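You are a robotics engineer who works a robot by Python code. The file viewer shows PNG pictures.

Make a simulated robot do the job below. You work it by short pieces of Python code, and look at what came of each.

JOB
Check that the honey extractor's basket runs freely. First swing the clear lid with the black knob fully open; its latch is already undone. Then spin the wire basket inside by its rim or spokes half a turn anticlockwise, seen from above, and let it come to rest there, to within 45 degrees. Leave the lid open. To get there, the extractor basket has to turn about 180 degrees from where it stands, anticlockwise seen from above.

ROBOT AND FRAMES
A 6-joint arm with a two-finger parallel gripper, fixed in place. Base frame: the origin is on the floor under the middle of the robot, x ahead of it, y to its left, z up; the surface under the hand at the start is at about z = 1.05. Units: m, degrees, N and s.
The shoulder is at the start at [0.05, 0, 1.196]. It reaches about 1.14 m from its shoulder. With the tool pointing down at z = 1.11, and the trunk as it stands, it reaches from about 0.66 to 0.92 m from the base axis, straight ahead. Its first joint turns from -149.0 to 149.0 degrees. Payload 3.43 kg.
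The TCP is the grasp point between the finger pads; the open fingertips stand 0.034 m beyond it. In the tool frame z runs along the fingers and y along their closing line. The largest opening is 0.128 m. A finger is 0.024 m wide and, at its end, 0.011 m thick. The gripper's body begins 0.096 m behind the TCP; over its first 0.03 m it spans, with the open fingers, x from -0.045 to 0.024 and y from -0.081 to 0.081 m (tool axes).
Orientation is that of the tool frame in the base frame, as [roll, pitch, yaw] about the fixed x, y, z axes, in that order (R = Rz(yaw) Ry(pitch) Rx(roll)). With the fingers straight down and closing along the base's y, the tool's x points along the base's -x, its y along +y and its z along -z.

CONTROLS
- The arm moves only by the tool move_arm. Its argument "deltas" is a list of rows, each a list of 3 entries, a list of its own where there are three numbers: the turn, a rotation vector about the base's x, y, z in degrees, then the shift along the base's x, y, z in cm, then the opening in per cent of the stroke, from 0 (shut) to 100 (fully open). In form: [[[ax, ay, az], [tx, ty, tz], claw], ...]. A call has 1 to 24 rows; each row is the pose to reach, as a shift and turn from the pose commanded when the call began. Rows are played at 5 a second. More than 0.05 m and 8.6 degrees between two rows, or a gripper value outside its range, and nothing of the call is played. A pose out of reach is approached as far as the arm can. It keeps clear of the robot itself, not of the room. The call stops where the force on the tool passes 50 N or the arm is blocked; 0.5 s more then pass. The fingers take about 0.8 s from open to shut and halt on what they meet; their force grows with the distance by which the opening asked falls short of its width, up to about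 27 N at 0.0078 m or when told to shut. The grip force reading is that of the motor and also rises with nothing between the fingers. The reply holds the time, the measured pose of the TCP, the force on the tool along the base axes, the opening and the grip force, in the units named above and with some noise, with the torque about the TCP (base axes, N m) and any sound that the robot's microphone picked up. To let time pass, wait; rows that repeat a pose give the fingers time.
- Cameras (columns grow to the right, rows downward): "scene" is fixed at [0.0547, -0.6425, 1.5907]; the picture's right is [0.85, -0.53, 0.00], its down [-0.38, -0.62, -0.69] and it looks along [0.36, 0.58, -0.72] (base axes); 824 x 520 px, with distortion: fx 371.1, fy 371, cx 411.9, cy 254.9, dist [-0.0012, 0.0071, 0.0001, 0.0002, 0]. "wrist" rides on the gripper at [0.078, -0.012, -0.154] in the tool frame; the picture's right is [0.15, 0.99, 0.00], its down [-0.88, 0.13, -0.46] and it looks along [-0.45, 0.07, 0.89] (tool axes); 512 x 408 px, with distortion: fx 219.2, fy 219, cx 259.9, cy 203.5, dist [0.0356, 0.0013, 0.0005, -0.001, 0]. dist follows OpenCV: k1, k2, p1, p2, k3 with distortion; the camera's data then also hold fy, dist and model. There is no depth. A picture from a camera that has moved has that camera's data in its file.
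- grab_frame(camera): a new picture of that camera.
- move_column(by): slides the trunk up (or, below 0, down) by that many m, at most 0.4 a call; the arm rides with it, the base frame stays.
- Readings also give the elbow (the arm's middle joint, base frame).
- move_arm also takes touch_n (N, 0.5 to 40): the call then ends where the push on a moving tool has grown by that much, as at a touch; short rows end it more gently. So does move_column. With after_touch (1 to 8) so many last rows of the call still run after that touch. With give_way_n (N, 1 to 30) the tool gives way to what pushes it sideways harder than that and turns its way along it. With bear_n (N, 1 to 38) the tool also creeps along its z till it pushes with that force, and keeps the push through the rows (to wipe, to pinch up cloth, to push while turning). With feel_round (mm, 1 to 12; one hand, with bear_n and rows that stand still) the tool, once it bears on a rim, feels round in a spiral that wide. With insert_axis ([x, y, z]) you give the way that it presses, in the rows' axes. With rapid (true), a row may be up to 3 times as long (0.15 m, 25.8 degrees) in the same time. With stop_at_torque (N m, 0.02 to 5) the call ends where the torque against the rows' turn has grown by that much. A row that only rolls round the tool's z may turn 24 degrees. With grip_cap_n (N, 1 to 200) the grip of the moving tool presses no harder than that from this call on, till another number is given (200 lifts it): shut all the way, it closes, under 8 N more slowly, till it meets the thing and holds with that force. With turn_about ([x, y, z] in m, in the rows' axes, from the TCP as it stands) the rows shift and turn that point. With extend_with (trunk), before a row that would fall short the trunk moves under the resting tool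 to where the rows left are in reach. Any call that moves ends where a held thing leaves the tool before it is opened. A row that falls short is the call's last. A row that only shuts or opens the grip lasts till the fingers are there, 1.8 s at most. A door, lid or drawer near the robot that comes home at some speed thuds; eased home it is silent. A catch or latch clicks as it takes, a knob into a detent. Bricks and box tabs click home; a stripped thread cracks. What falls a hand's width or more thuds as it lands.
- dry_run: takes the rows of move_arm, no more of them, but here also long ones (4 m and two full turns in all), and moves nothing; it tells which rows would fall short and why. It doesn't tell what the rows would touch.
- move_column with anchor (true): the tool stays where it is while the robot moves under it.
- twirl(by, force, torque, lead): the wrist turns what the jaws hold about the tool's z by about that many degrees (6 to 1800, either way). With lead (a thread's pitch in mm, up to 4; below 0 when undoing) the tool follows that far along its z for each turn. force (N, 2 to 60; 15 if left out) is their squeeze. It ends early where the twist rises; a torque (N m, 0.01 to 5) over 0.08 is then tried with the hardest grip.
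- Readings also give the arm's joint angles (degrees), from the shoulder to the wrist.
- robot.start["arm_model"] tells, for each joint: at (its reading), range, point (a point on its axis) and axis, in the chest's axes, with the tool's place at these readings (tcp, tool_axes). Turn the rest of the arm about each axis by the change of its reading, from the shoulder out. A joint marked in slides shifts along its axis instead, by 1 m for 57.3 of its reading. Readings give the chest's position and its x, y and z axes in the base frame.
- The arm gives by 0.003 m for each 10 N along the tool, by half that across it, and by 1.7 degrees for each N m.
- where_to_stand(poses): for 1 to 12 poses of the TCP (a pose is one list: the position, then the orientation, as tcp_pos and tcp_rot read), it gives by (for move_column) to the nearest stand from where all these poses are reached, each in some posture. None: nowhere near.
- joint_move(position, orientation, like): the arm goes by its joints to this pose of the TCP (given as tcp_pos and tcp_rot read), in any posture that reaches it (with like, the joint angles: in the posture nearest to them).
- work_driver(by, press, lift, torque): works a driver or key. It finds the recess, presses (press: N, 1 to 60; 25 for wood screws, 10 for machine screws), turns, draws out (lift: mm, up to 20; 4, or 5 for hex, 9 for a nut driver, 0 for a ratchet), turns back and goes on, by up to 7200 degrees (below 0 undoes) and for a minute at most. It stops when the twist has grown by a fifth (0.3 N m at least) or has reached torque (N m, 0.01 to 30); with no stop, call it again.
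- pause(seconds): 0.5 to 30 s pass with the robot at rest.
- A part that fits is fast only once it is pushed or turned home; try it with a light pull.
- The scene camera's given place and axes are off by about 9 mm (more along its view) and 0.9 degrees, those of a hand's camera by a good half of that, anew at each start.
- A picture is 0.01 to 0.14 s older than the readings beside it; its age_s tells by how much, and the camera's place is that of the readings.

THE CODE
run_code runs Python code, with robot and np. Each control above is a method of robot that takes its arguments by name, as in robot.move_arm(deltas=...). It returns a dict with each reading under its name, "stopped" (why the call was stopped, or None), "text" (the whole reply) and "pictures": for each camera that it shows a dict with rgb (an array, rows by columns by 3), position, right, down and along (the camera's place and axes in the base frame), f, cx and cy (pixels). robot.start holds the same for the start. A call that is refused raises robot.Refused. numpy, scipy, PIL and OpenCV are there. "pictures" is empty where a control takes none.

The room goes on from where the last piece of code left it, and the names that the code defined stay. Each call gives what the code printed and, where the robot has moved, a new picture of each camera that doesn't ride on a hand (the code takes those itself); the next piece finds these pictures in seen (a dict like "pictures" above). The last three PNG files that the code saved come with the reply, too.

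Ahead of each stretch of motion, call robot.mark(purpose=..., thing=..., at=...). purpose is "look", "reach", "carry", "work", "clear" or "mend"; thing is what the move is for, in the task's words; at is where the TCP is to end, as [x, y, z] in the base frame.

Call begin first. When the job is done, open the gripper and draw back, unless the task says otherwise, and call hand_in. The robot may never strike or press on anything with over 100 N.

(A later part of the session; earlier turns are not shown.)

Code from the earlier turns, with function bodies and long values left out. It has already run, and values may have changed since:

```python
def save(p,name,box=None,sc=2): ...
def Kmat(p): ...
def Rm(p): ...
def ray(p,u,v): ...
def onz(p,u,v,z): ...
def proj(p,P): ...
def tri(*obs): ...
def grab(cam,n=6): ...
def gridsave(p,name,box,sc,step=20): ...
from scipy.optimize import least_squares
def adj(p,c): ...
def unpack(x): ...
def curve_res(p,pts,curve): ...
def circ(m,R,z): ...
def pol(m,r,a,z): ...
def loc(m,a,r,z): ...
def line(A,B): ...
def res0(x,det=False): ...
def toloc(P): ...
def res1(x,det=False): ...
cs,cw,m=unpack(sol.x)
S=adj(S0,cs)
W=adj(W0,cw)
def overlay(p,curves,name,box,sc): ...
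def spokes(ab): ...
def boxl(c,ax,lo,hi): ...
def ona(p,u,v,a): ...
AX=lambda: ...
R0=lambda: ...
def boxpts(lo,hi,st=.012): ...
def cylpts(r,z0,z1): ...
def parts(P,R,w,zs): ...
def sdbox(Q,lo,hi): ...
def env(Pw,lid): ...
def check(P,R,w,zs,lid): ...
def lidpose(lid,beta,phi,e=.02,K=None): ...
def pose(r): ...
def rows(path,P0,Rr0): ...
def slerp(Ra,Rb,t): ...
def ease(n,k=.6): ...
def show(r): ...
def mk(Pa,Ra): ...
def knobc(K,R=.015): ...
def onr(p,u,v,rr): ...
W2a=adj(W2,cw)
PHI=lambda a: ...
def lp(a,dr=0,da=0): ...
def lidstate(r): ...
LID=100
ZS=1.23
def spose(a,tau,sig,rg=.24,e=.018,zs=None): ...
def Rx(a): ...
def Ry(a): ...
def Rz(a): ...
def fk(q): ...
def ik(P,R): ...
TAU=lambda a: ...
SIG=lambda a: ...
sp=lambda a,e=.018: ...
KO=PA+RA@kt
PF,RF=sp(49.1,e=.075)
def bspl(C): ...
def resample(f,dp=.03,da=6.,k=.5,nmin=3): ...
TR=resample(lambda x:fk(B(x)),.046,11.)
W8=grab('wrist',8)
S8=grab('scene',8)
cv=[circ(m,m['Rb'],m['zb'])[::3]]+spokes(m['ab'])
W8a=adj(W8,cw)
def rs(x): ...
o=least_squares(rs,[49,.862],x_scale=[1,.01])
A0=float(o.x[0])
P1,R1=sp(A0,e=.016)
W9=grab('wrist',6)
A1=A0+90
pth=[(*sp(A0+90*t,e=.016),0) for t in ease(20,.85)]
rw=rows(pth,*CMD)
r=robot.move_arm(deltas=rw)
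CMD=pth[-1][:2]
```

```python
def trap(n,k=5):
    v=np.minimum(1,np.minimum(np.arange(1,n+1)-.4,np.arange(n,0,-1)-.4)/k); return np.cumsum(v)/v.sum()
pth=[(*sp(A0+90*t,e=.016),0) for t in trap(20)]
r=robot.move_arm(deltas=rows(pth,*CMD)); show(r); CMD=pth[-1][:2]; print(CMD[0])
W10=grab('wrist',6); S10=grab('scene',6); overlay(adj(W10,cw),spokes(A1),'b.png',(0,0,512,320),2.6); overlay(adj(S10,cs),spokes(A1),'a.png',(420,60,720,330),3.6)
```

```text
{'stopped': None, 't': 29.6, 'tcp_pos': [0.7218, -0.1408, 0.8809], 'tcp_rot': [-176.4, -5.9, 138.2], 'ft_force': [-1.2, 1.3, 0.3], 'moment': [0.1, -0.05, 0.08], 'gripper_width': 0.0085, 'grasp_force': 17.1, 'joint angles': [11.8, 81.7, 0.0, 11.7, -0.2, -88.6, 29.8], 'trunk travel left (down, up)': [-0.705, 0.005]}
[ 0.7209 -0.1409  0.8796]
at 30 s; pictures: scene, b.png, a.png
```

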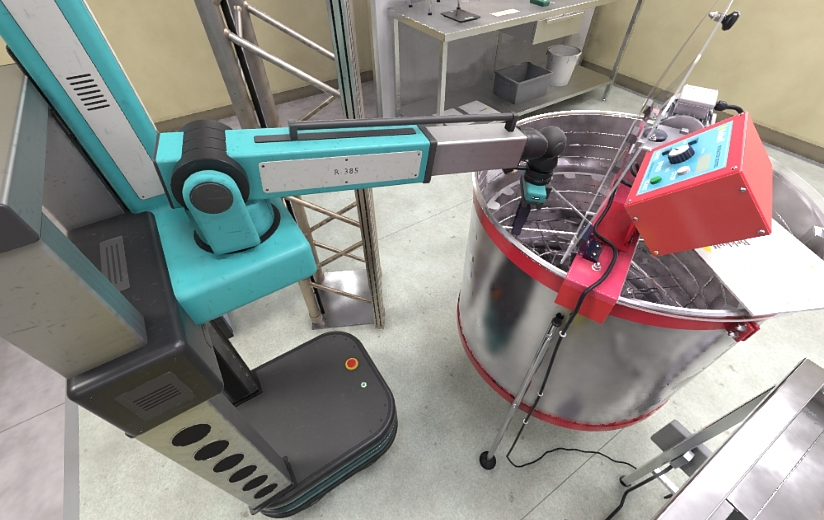

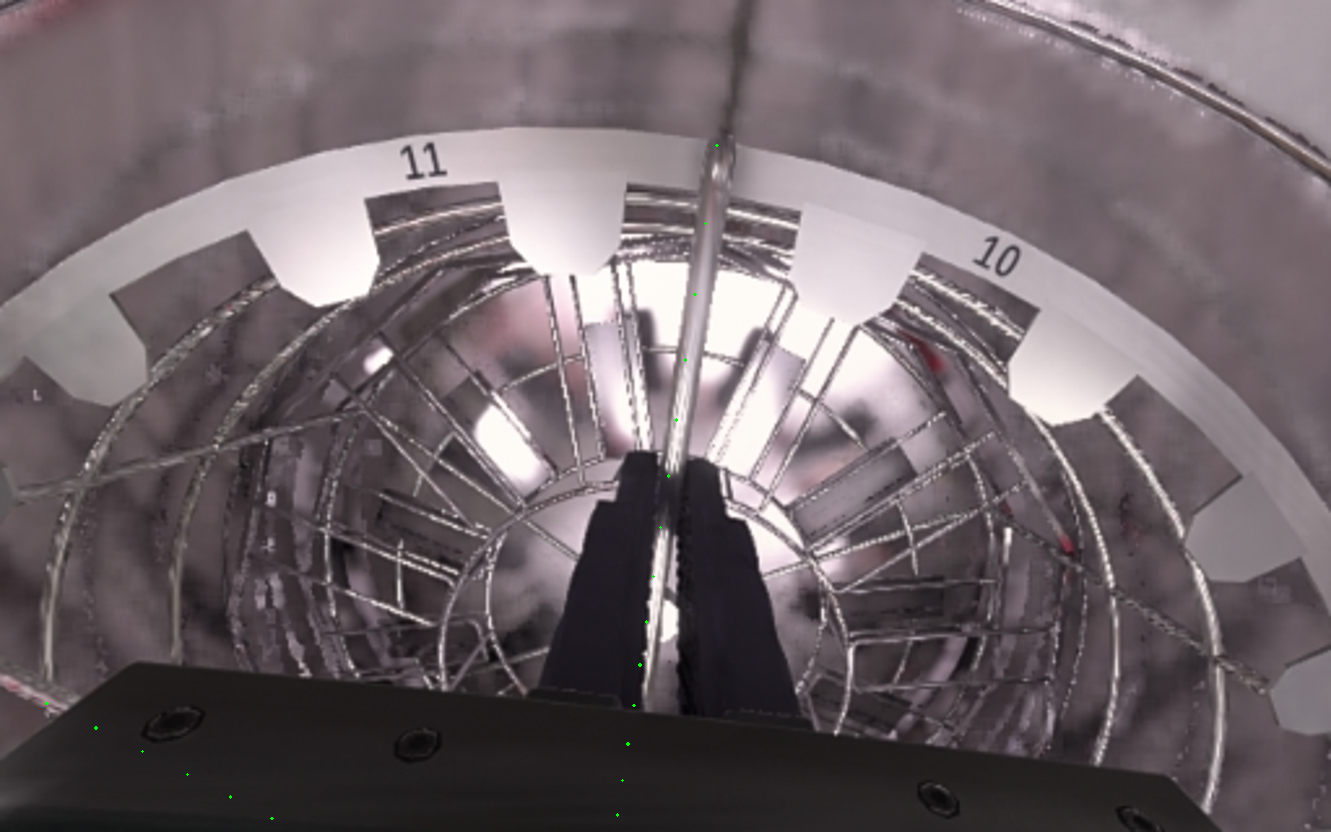

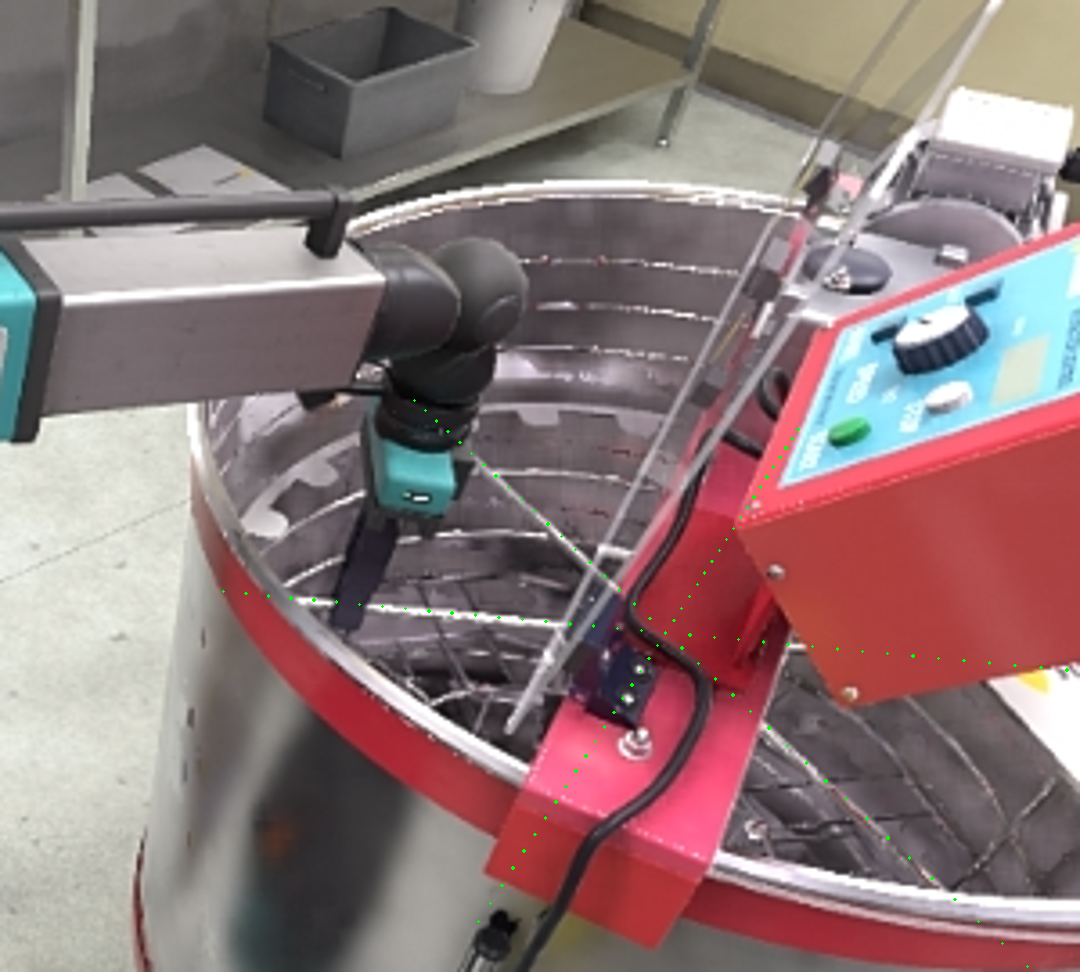

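```python
A2=A1-60
robot.mark(purpose='clear',thing='spoke of the wire basket',at=CMD[0].tolist())
r=robot.move_arm(deltas=[[[0,0,0],[0,0,0],.036/.128*100]]); show(r)
Bc=bspl([[A1,.016],[A1,.05],[A1,.082],[A1-30,.085],[A2,.082],[A2,.055]])
HP=resample(lambda x: sp(*Bc(x)),.03,9.)
for P,R in HP:
    F=parts(P,R,.036,ZS)[0]['fing']; SP=np.vstack([np.linspace(pol(m,.15,a,m['zs']),pol(m,.33,a,m['zs']),90) for a in (A1,A2)])
    print(round(np.linalg.norm(F[:,None]-SP,axis=2).min(),3),min(v[1] for v in check(P,R,.036,ZS,LID)[2].values() if isinstance(v,tuple)),end=' | ')
robot.mark(purpose='reach',thing='next spoke of the wire basket',at=sp(A2,.016)[0].tolist())
pth=[(P,R,.036) for P,R in HP]
r=robot.move_arm(deltas=rows(pth,*CMD)); show(r); CMD=pth[-1][:2]; print(CMD[0])
W11=grab('wrist',6); overlay(adj(W11,cw),spokes(A1),'b.png',(0,0,512,320),2.6)
```

```text
{'stopped': None, 't': 30.4, 'tcp_pos': [0.7216, -0.1411, 0.8808], 'tcp_rot': [-176.1, -5.7, 138.3], 'ft_force': [-0.2, 0.1, -0.1], 'moment': [0.0, -0.02, 0.01], 'gripper_width': 0.0364, 'grasp_force': 0.1, 'joint angles': [11.7, 81.7, 0.0, 11.7, -0.4, -88.7, 29.8], 'trunk travel left (down, up)': [-0.705, 0.005]}
0.018 0.046 | 0.02 0.05 | 0.036 0.065 | 0.044 0.073 | 0.053 0.074 | 0.067 0.074 | 0.084 0.073 | 0.096 0.072 | 0.08 0.07 | 0.065 0.067 | 0.052 0.063 | 0.041 0.057 | 0.032 0.051 | 0.026 0.048 | {'stopped': None, 't': 33.7, 'tcp_pos': [0.9304, -0.0709, 0.917], 'tcp_rot': [162.4, -8.5, 81.3], 'ft_force': [1.1, 0.7, 0.4], 'moment': [0.02, -0.02, -0.03], 'gripper_width': 0.0364, 'grasp_force': 0.1, 'joint angles': [6.7, 84.2, 0.0, 16.6, 8.3, -66.4, 91.1], 'trunk travel left (down, up)': [-0.705, 0.005]}
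[ 0.9289 -0.0693  0.9156]
at 34 s; pictures: scene, b.png
```

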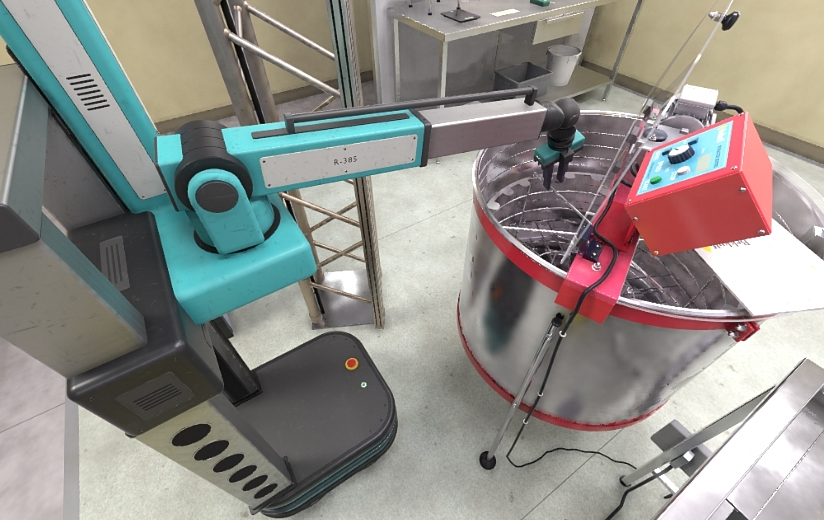

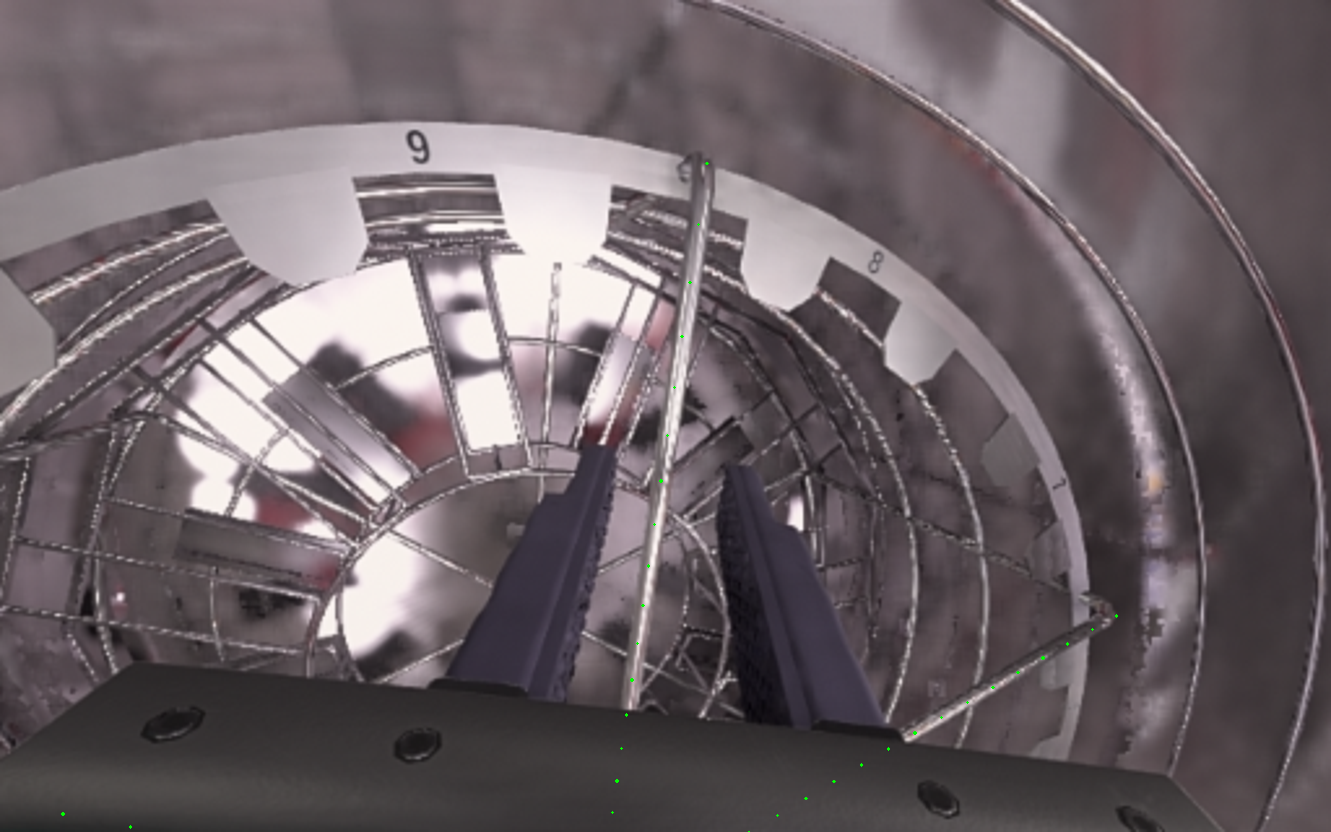

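```python
CMD=pose(r); P1,R1=sp(A2,e=.016)
pth=[(CMD[0]+(P1-CMD[0])*t,slerp(CMD[1],R1,t),.036-.011*t) for t in ease(4)]
r=robot.move_arm(deltas=rows(pth,*CMD)); show(r); CMD=(P1,R1)
assert r['stopped'] is None and np.linalg.norm(r['ft_force'])<4
r=robot.move_arm(deltas=[[[0,0,0],[0,0,0],0]]); show(r)
assert .005<r['gripper_width']<.012
A3=A2+90
pth=[(*sp(A2+90*t,e=.016),0) for t in trap(20)]
cl=min(min(v[1] for v in check(P,R,.01,ZS,LID)[2].values() if isinstance(v,tuple)) for P,R,_ in pth); print(cl); assert cl>.025
robot.mark(purpose='work',thing='wire basket: second quarter turn anticlockwise by a spoke',at=pth[-1][0].tolist())
r=robot.move_arm(deltas=rows(pth,*CMD)); show(r); CMD=pth[-1][:2]; print(CMD[0])
W12=grab('wrist',6); S12=grab('scene',6); overlay(adj(W12,cw),spokes(A3),'b.png',(0,0,512,320),2.6); overlay(adj(S12,cs),spokes(A3),'a.png',(420,60,720,330),3.6)
```

```text
{'stopped': None, 't': 34.9, 'tcp_pos': [0.94, -0.065, 0.8778], 'tcp_rot': [163.0, -8.8, 81.3], 'ft_force': [0.7, -0.6, -0.2], 'moment': [-0.01, -0.02, -0.01], 'gripper_width': 0.0253, 'grasp_force': 0.0, 'joint angles': [6.2, 81.7, 0.0, 17.6, 8.5, -64.4, 91.2], 'trunk travel left (down, up)': [-0.705, 0.005]}
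{'stopped': None, 't': 36.0, 'tcp_pos': [0.9403, -0.0649, 0.8782], 'tcp_rot': [162.9, -8.8, 81.3], 'ft_force': [-0.7, 0.3, 0.6], 'moment': [0.0, -0.01, 0.02], 'gripper_width': 0.0084, 'grasp_force': 18.5, 'joint angles': [6.2, 81.7, 0.0, 17.6, 8.4, -64.4, 91.2], 'trunk travel left (down, up)': [-0.705, 0.005]}
0.038
{'stopped': None, 't': 40.5, 'tcp_pos': [0.6652, -0.2472, 0.8784], 'tcp_rot': [-164.8, -4.7, 167.2], 'ft_force': [-1.8, 0.7, 0.7], 'moment': [-0.03, -0.11, -0.03], 'gripper_width': 0.0084, 'grasp_force': 18.1, 'joint angles': [16.2, 80.4, 0.0, 9.5, -15.6, -84.5, -2.1], 'trunk travel left (down, up)': [-0.705, 0.005]}
[ 0.6659 -0.2482  0.8791]
at 40 s; pictures: scene, b.png, a.png
```

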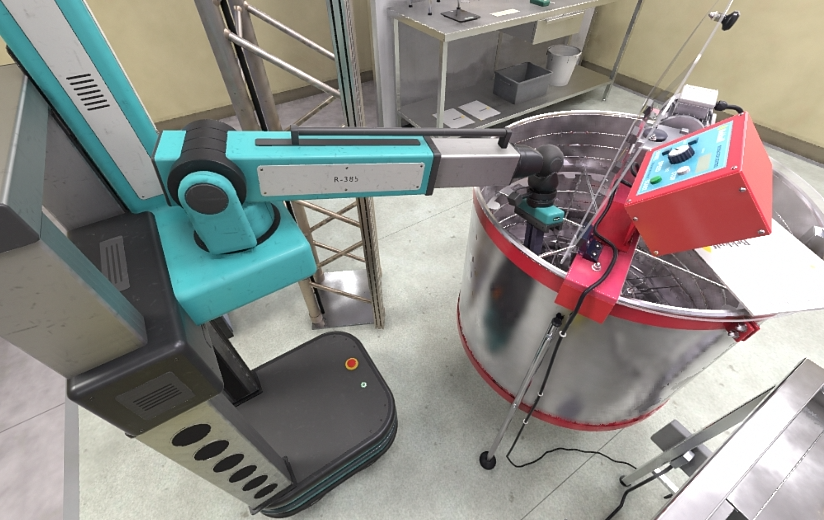

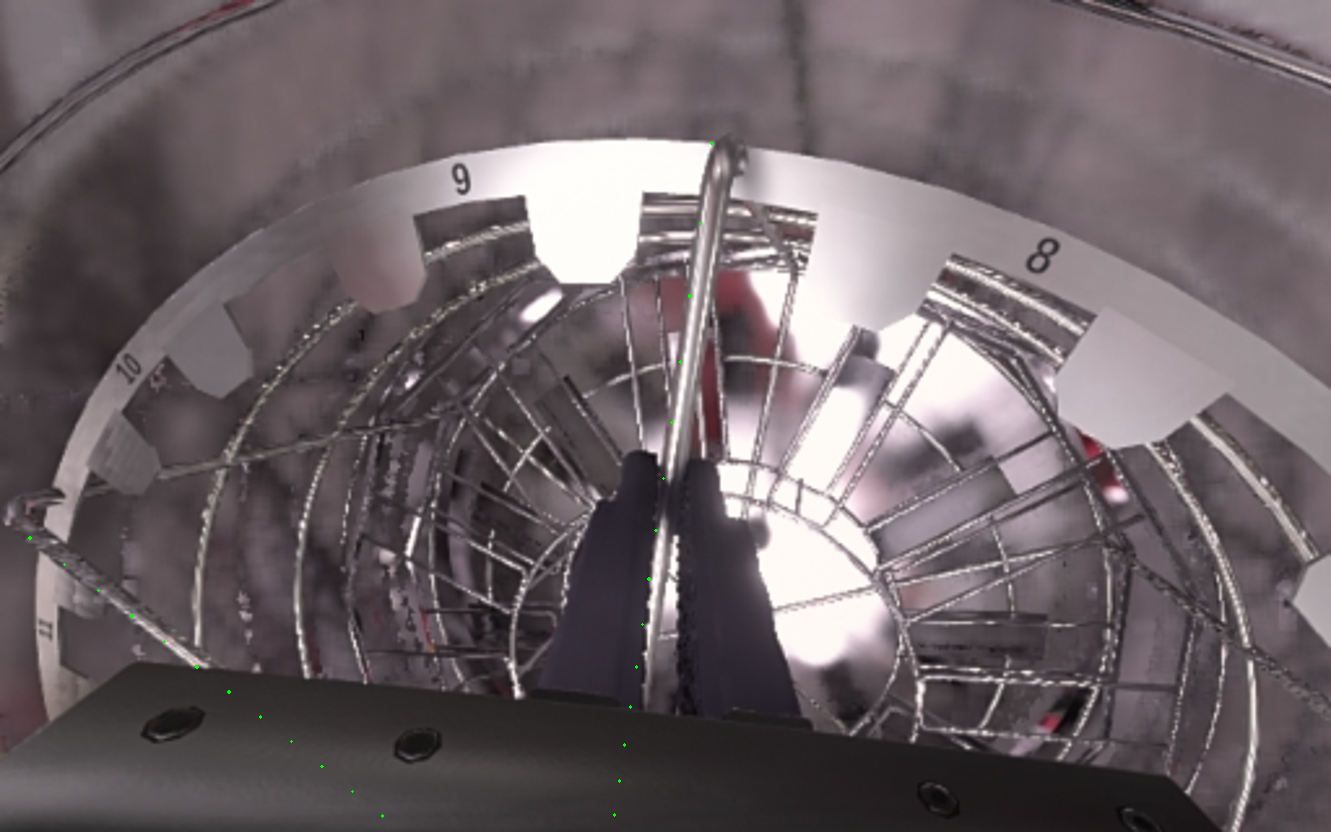

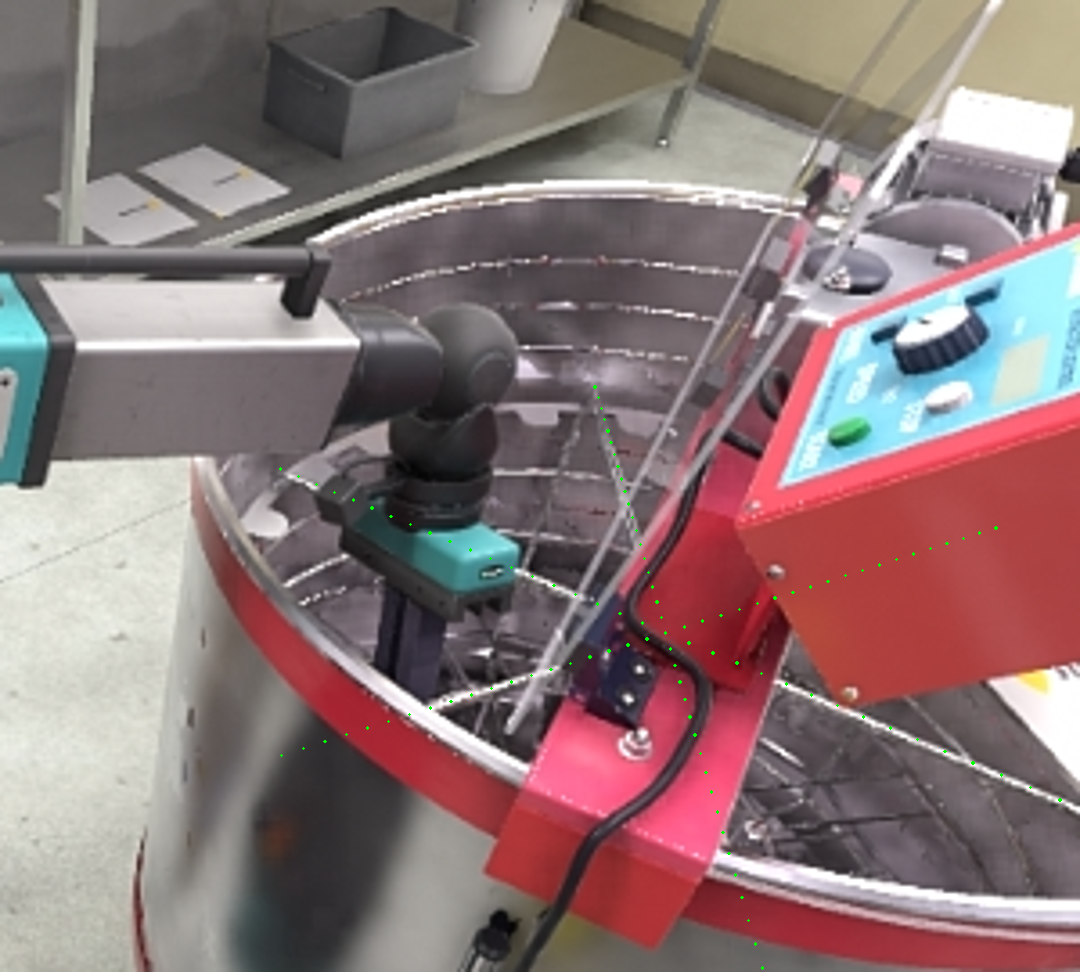

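```python
Pa,Ra=CMD; Pe=np.array([.70,-.09,1.15]); Re=slerp(Ra,Ry(-12)@np.diag([-1.,1,-1]),.7)
Bc=bspl([np.r_[Pa,0,.036],np.r_[Pa-Ra[:,2]*.09,0,.036],np.r_[Pa-Ra[:,2]*.17+[0.02,.05,0],.4,.07],np.r_[Pe,1,.128]])
pth=resample(lambda x:(Bc(x)[:3],slerp(Ra,Re,Bc(x)[3]),Bc(x)[4]),.04,9.)
ck=[check(P,R,w_,ZS,LID) for P,R,w_ in pth]; cl=[min(v[1] for v in c[2].values() if isinstance(v,tuple)) for c in ck]; print(cl,[c[:2] for c in ck])
rw=rows(pth,*CMD); t_=robot.dry_run(deltas=rw)['text']; print(t_); assert min(cl)>.03 and 'every row' in t_
robot.mark(purpose='clear',thing='wire basket',at=Pe.tolist())
r=robot.move_arm(deltas=[[[0,0,0],[0,0,0],.036/.128*100]]); show(r)
r=robot.move_arm(deltas=rw); show(r)
import time
Wa=grab('wrist',6); Sa=grab('scene',6); time.sleep(2); W13=grab('wrist',6); S13=grab('scene',6)
overlay(adj(W13,cw),spokes(A3),'b.png',(0,0,512,320),2.8); overlay(adj(S13,cs),spokes(A3)+[KO[None]],'a.png',(440,0,824,330),3.4)
print(robot.grab_frame(camera='scene')['t'])
```

```text
[0.039, 0.038, 0.042, 0.05, 0.069, 0.088, 0.075, 0.064, 0.055, 0.06, 0.066] [(0.685, 85), (0.683, 87), (0.68, 90), (0.676, 91), (0.672, 93), (0.668, 94), (0.663, 95), (0.658, 96), (0.653, 97), (0.65, 98), (0.648, 98)]
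every row is in reach
{'stopped': None, 't': 41.2, 'tcp_pos': [0.6652, -0.2472, 0.8783], 'tcp_rot': [-164.8, -4.7, 167.2], 'ft_force': [-0.5, -0.2, -0.4], 'moment': [0.02, 0.0, 0.0], 'gripper_width': 0.0364, 'grasp_force': 0.0, 'joint angles': [16.2, 80.4, 0.0, 9.5, -15.6, -84.4, -2.1], 'trunk travel left (down, up)': [-0.705, 0.005]}
{'stopped': None, 't': 43.8, 'tcp_pos': [0.6989, -0.0886, 1.1497], 'tcp_rot': [-175.5, 6.7, 176.4], 'ft_force': [0.1, -0.5, 0.0], 'moment': [-0.01, -0.02, -0.01], 'gripper_width': 0.1276, 'grasp_force': 0.0, 'joint angles': [6.2, 104.7, 0.0, 7.2, -4.2, -97.8, -3.1], 'trunk travel left (down, up)': [-0.705, 0.005]}
Traceback (most recent call last):
  File "code28", line 13, in <module>
    print(robot.grab_frame(camera='scene')['t'])
          ~~~~~~~~~~~~~~~~~~~~~~~~~~~~~~~~^^^^^
KeyError: 't'
at 44 s; pictures: scene, b.png, a.png
```

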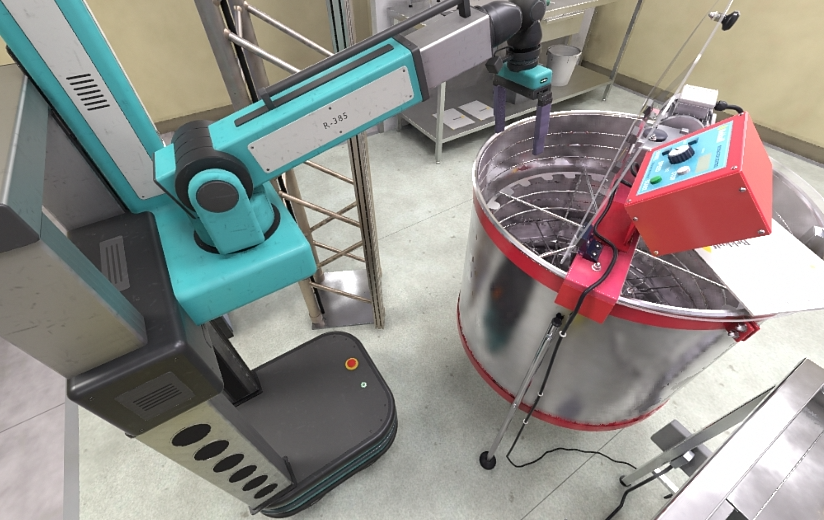

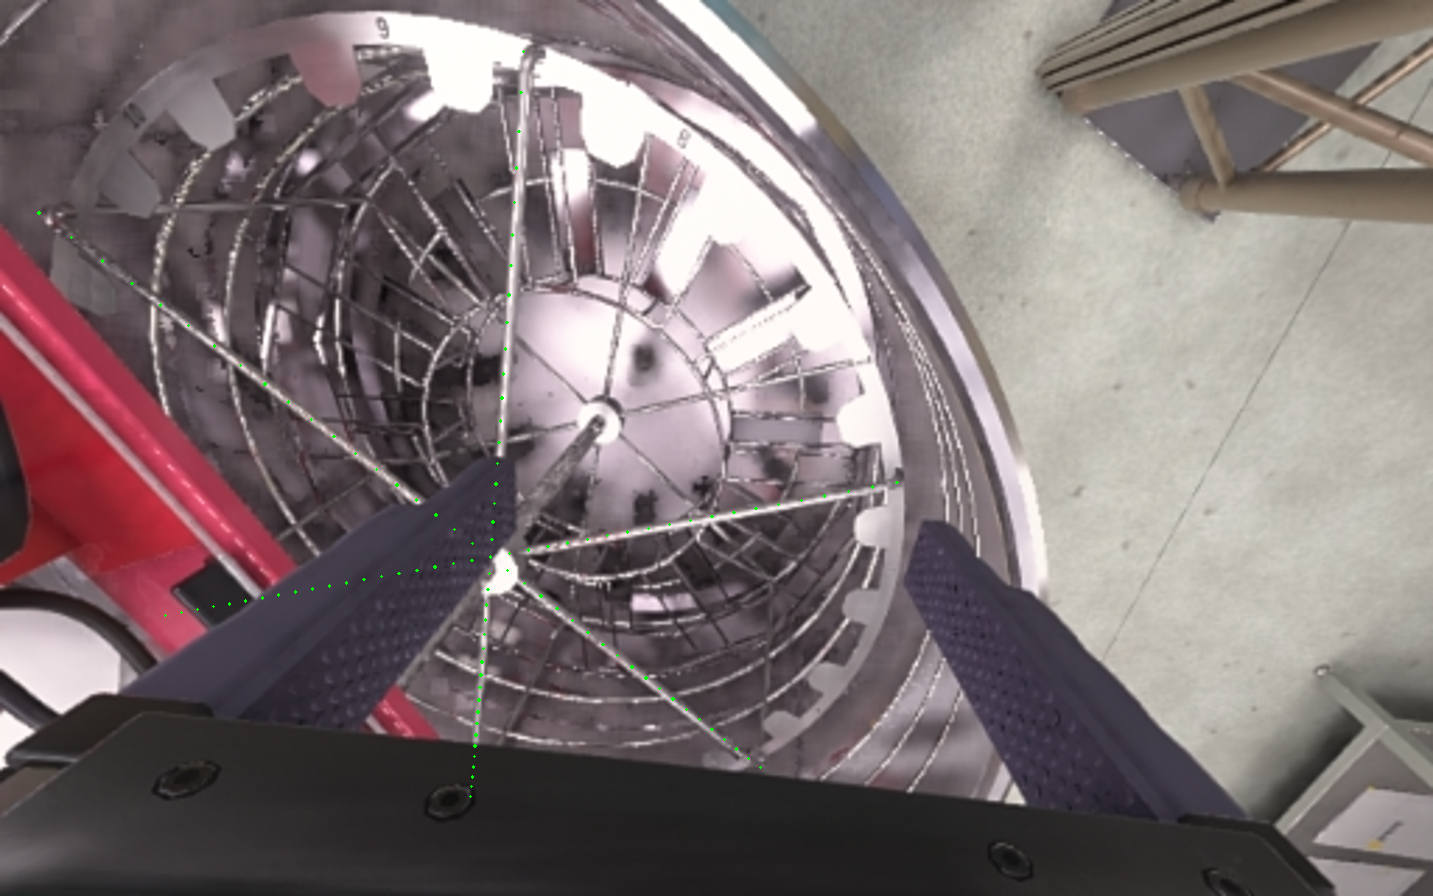

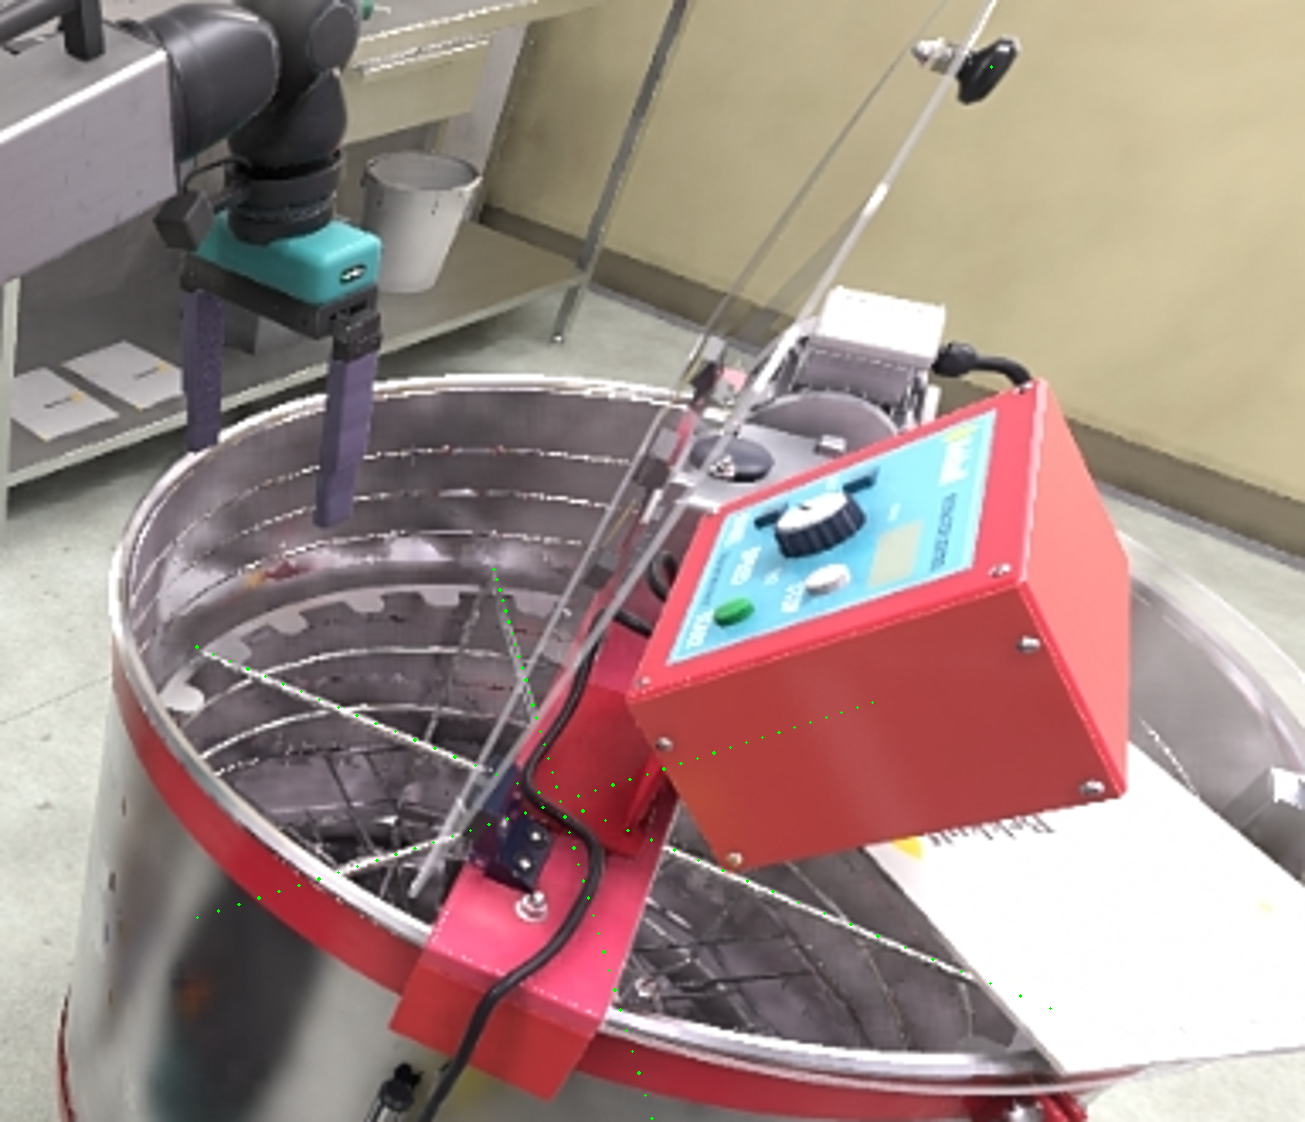

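Request:
hand_in()

```text
Handed in.
```

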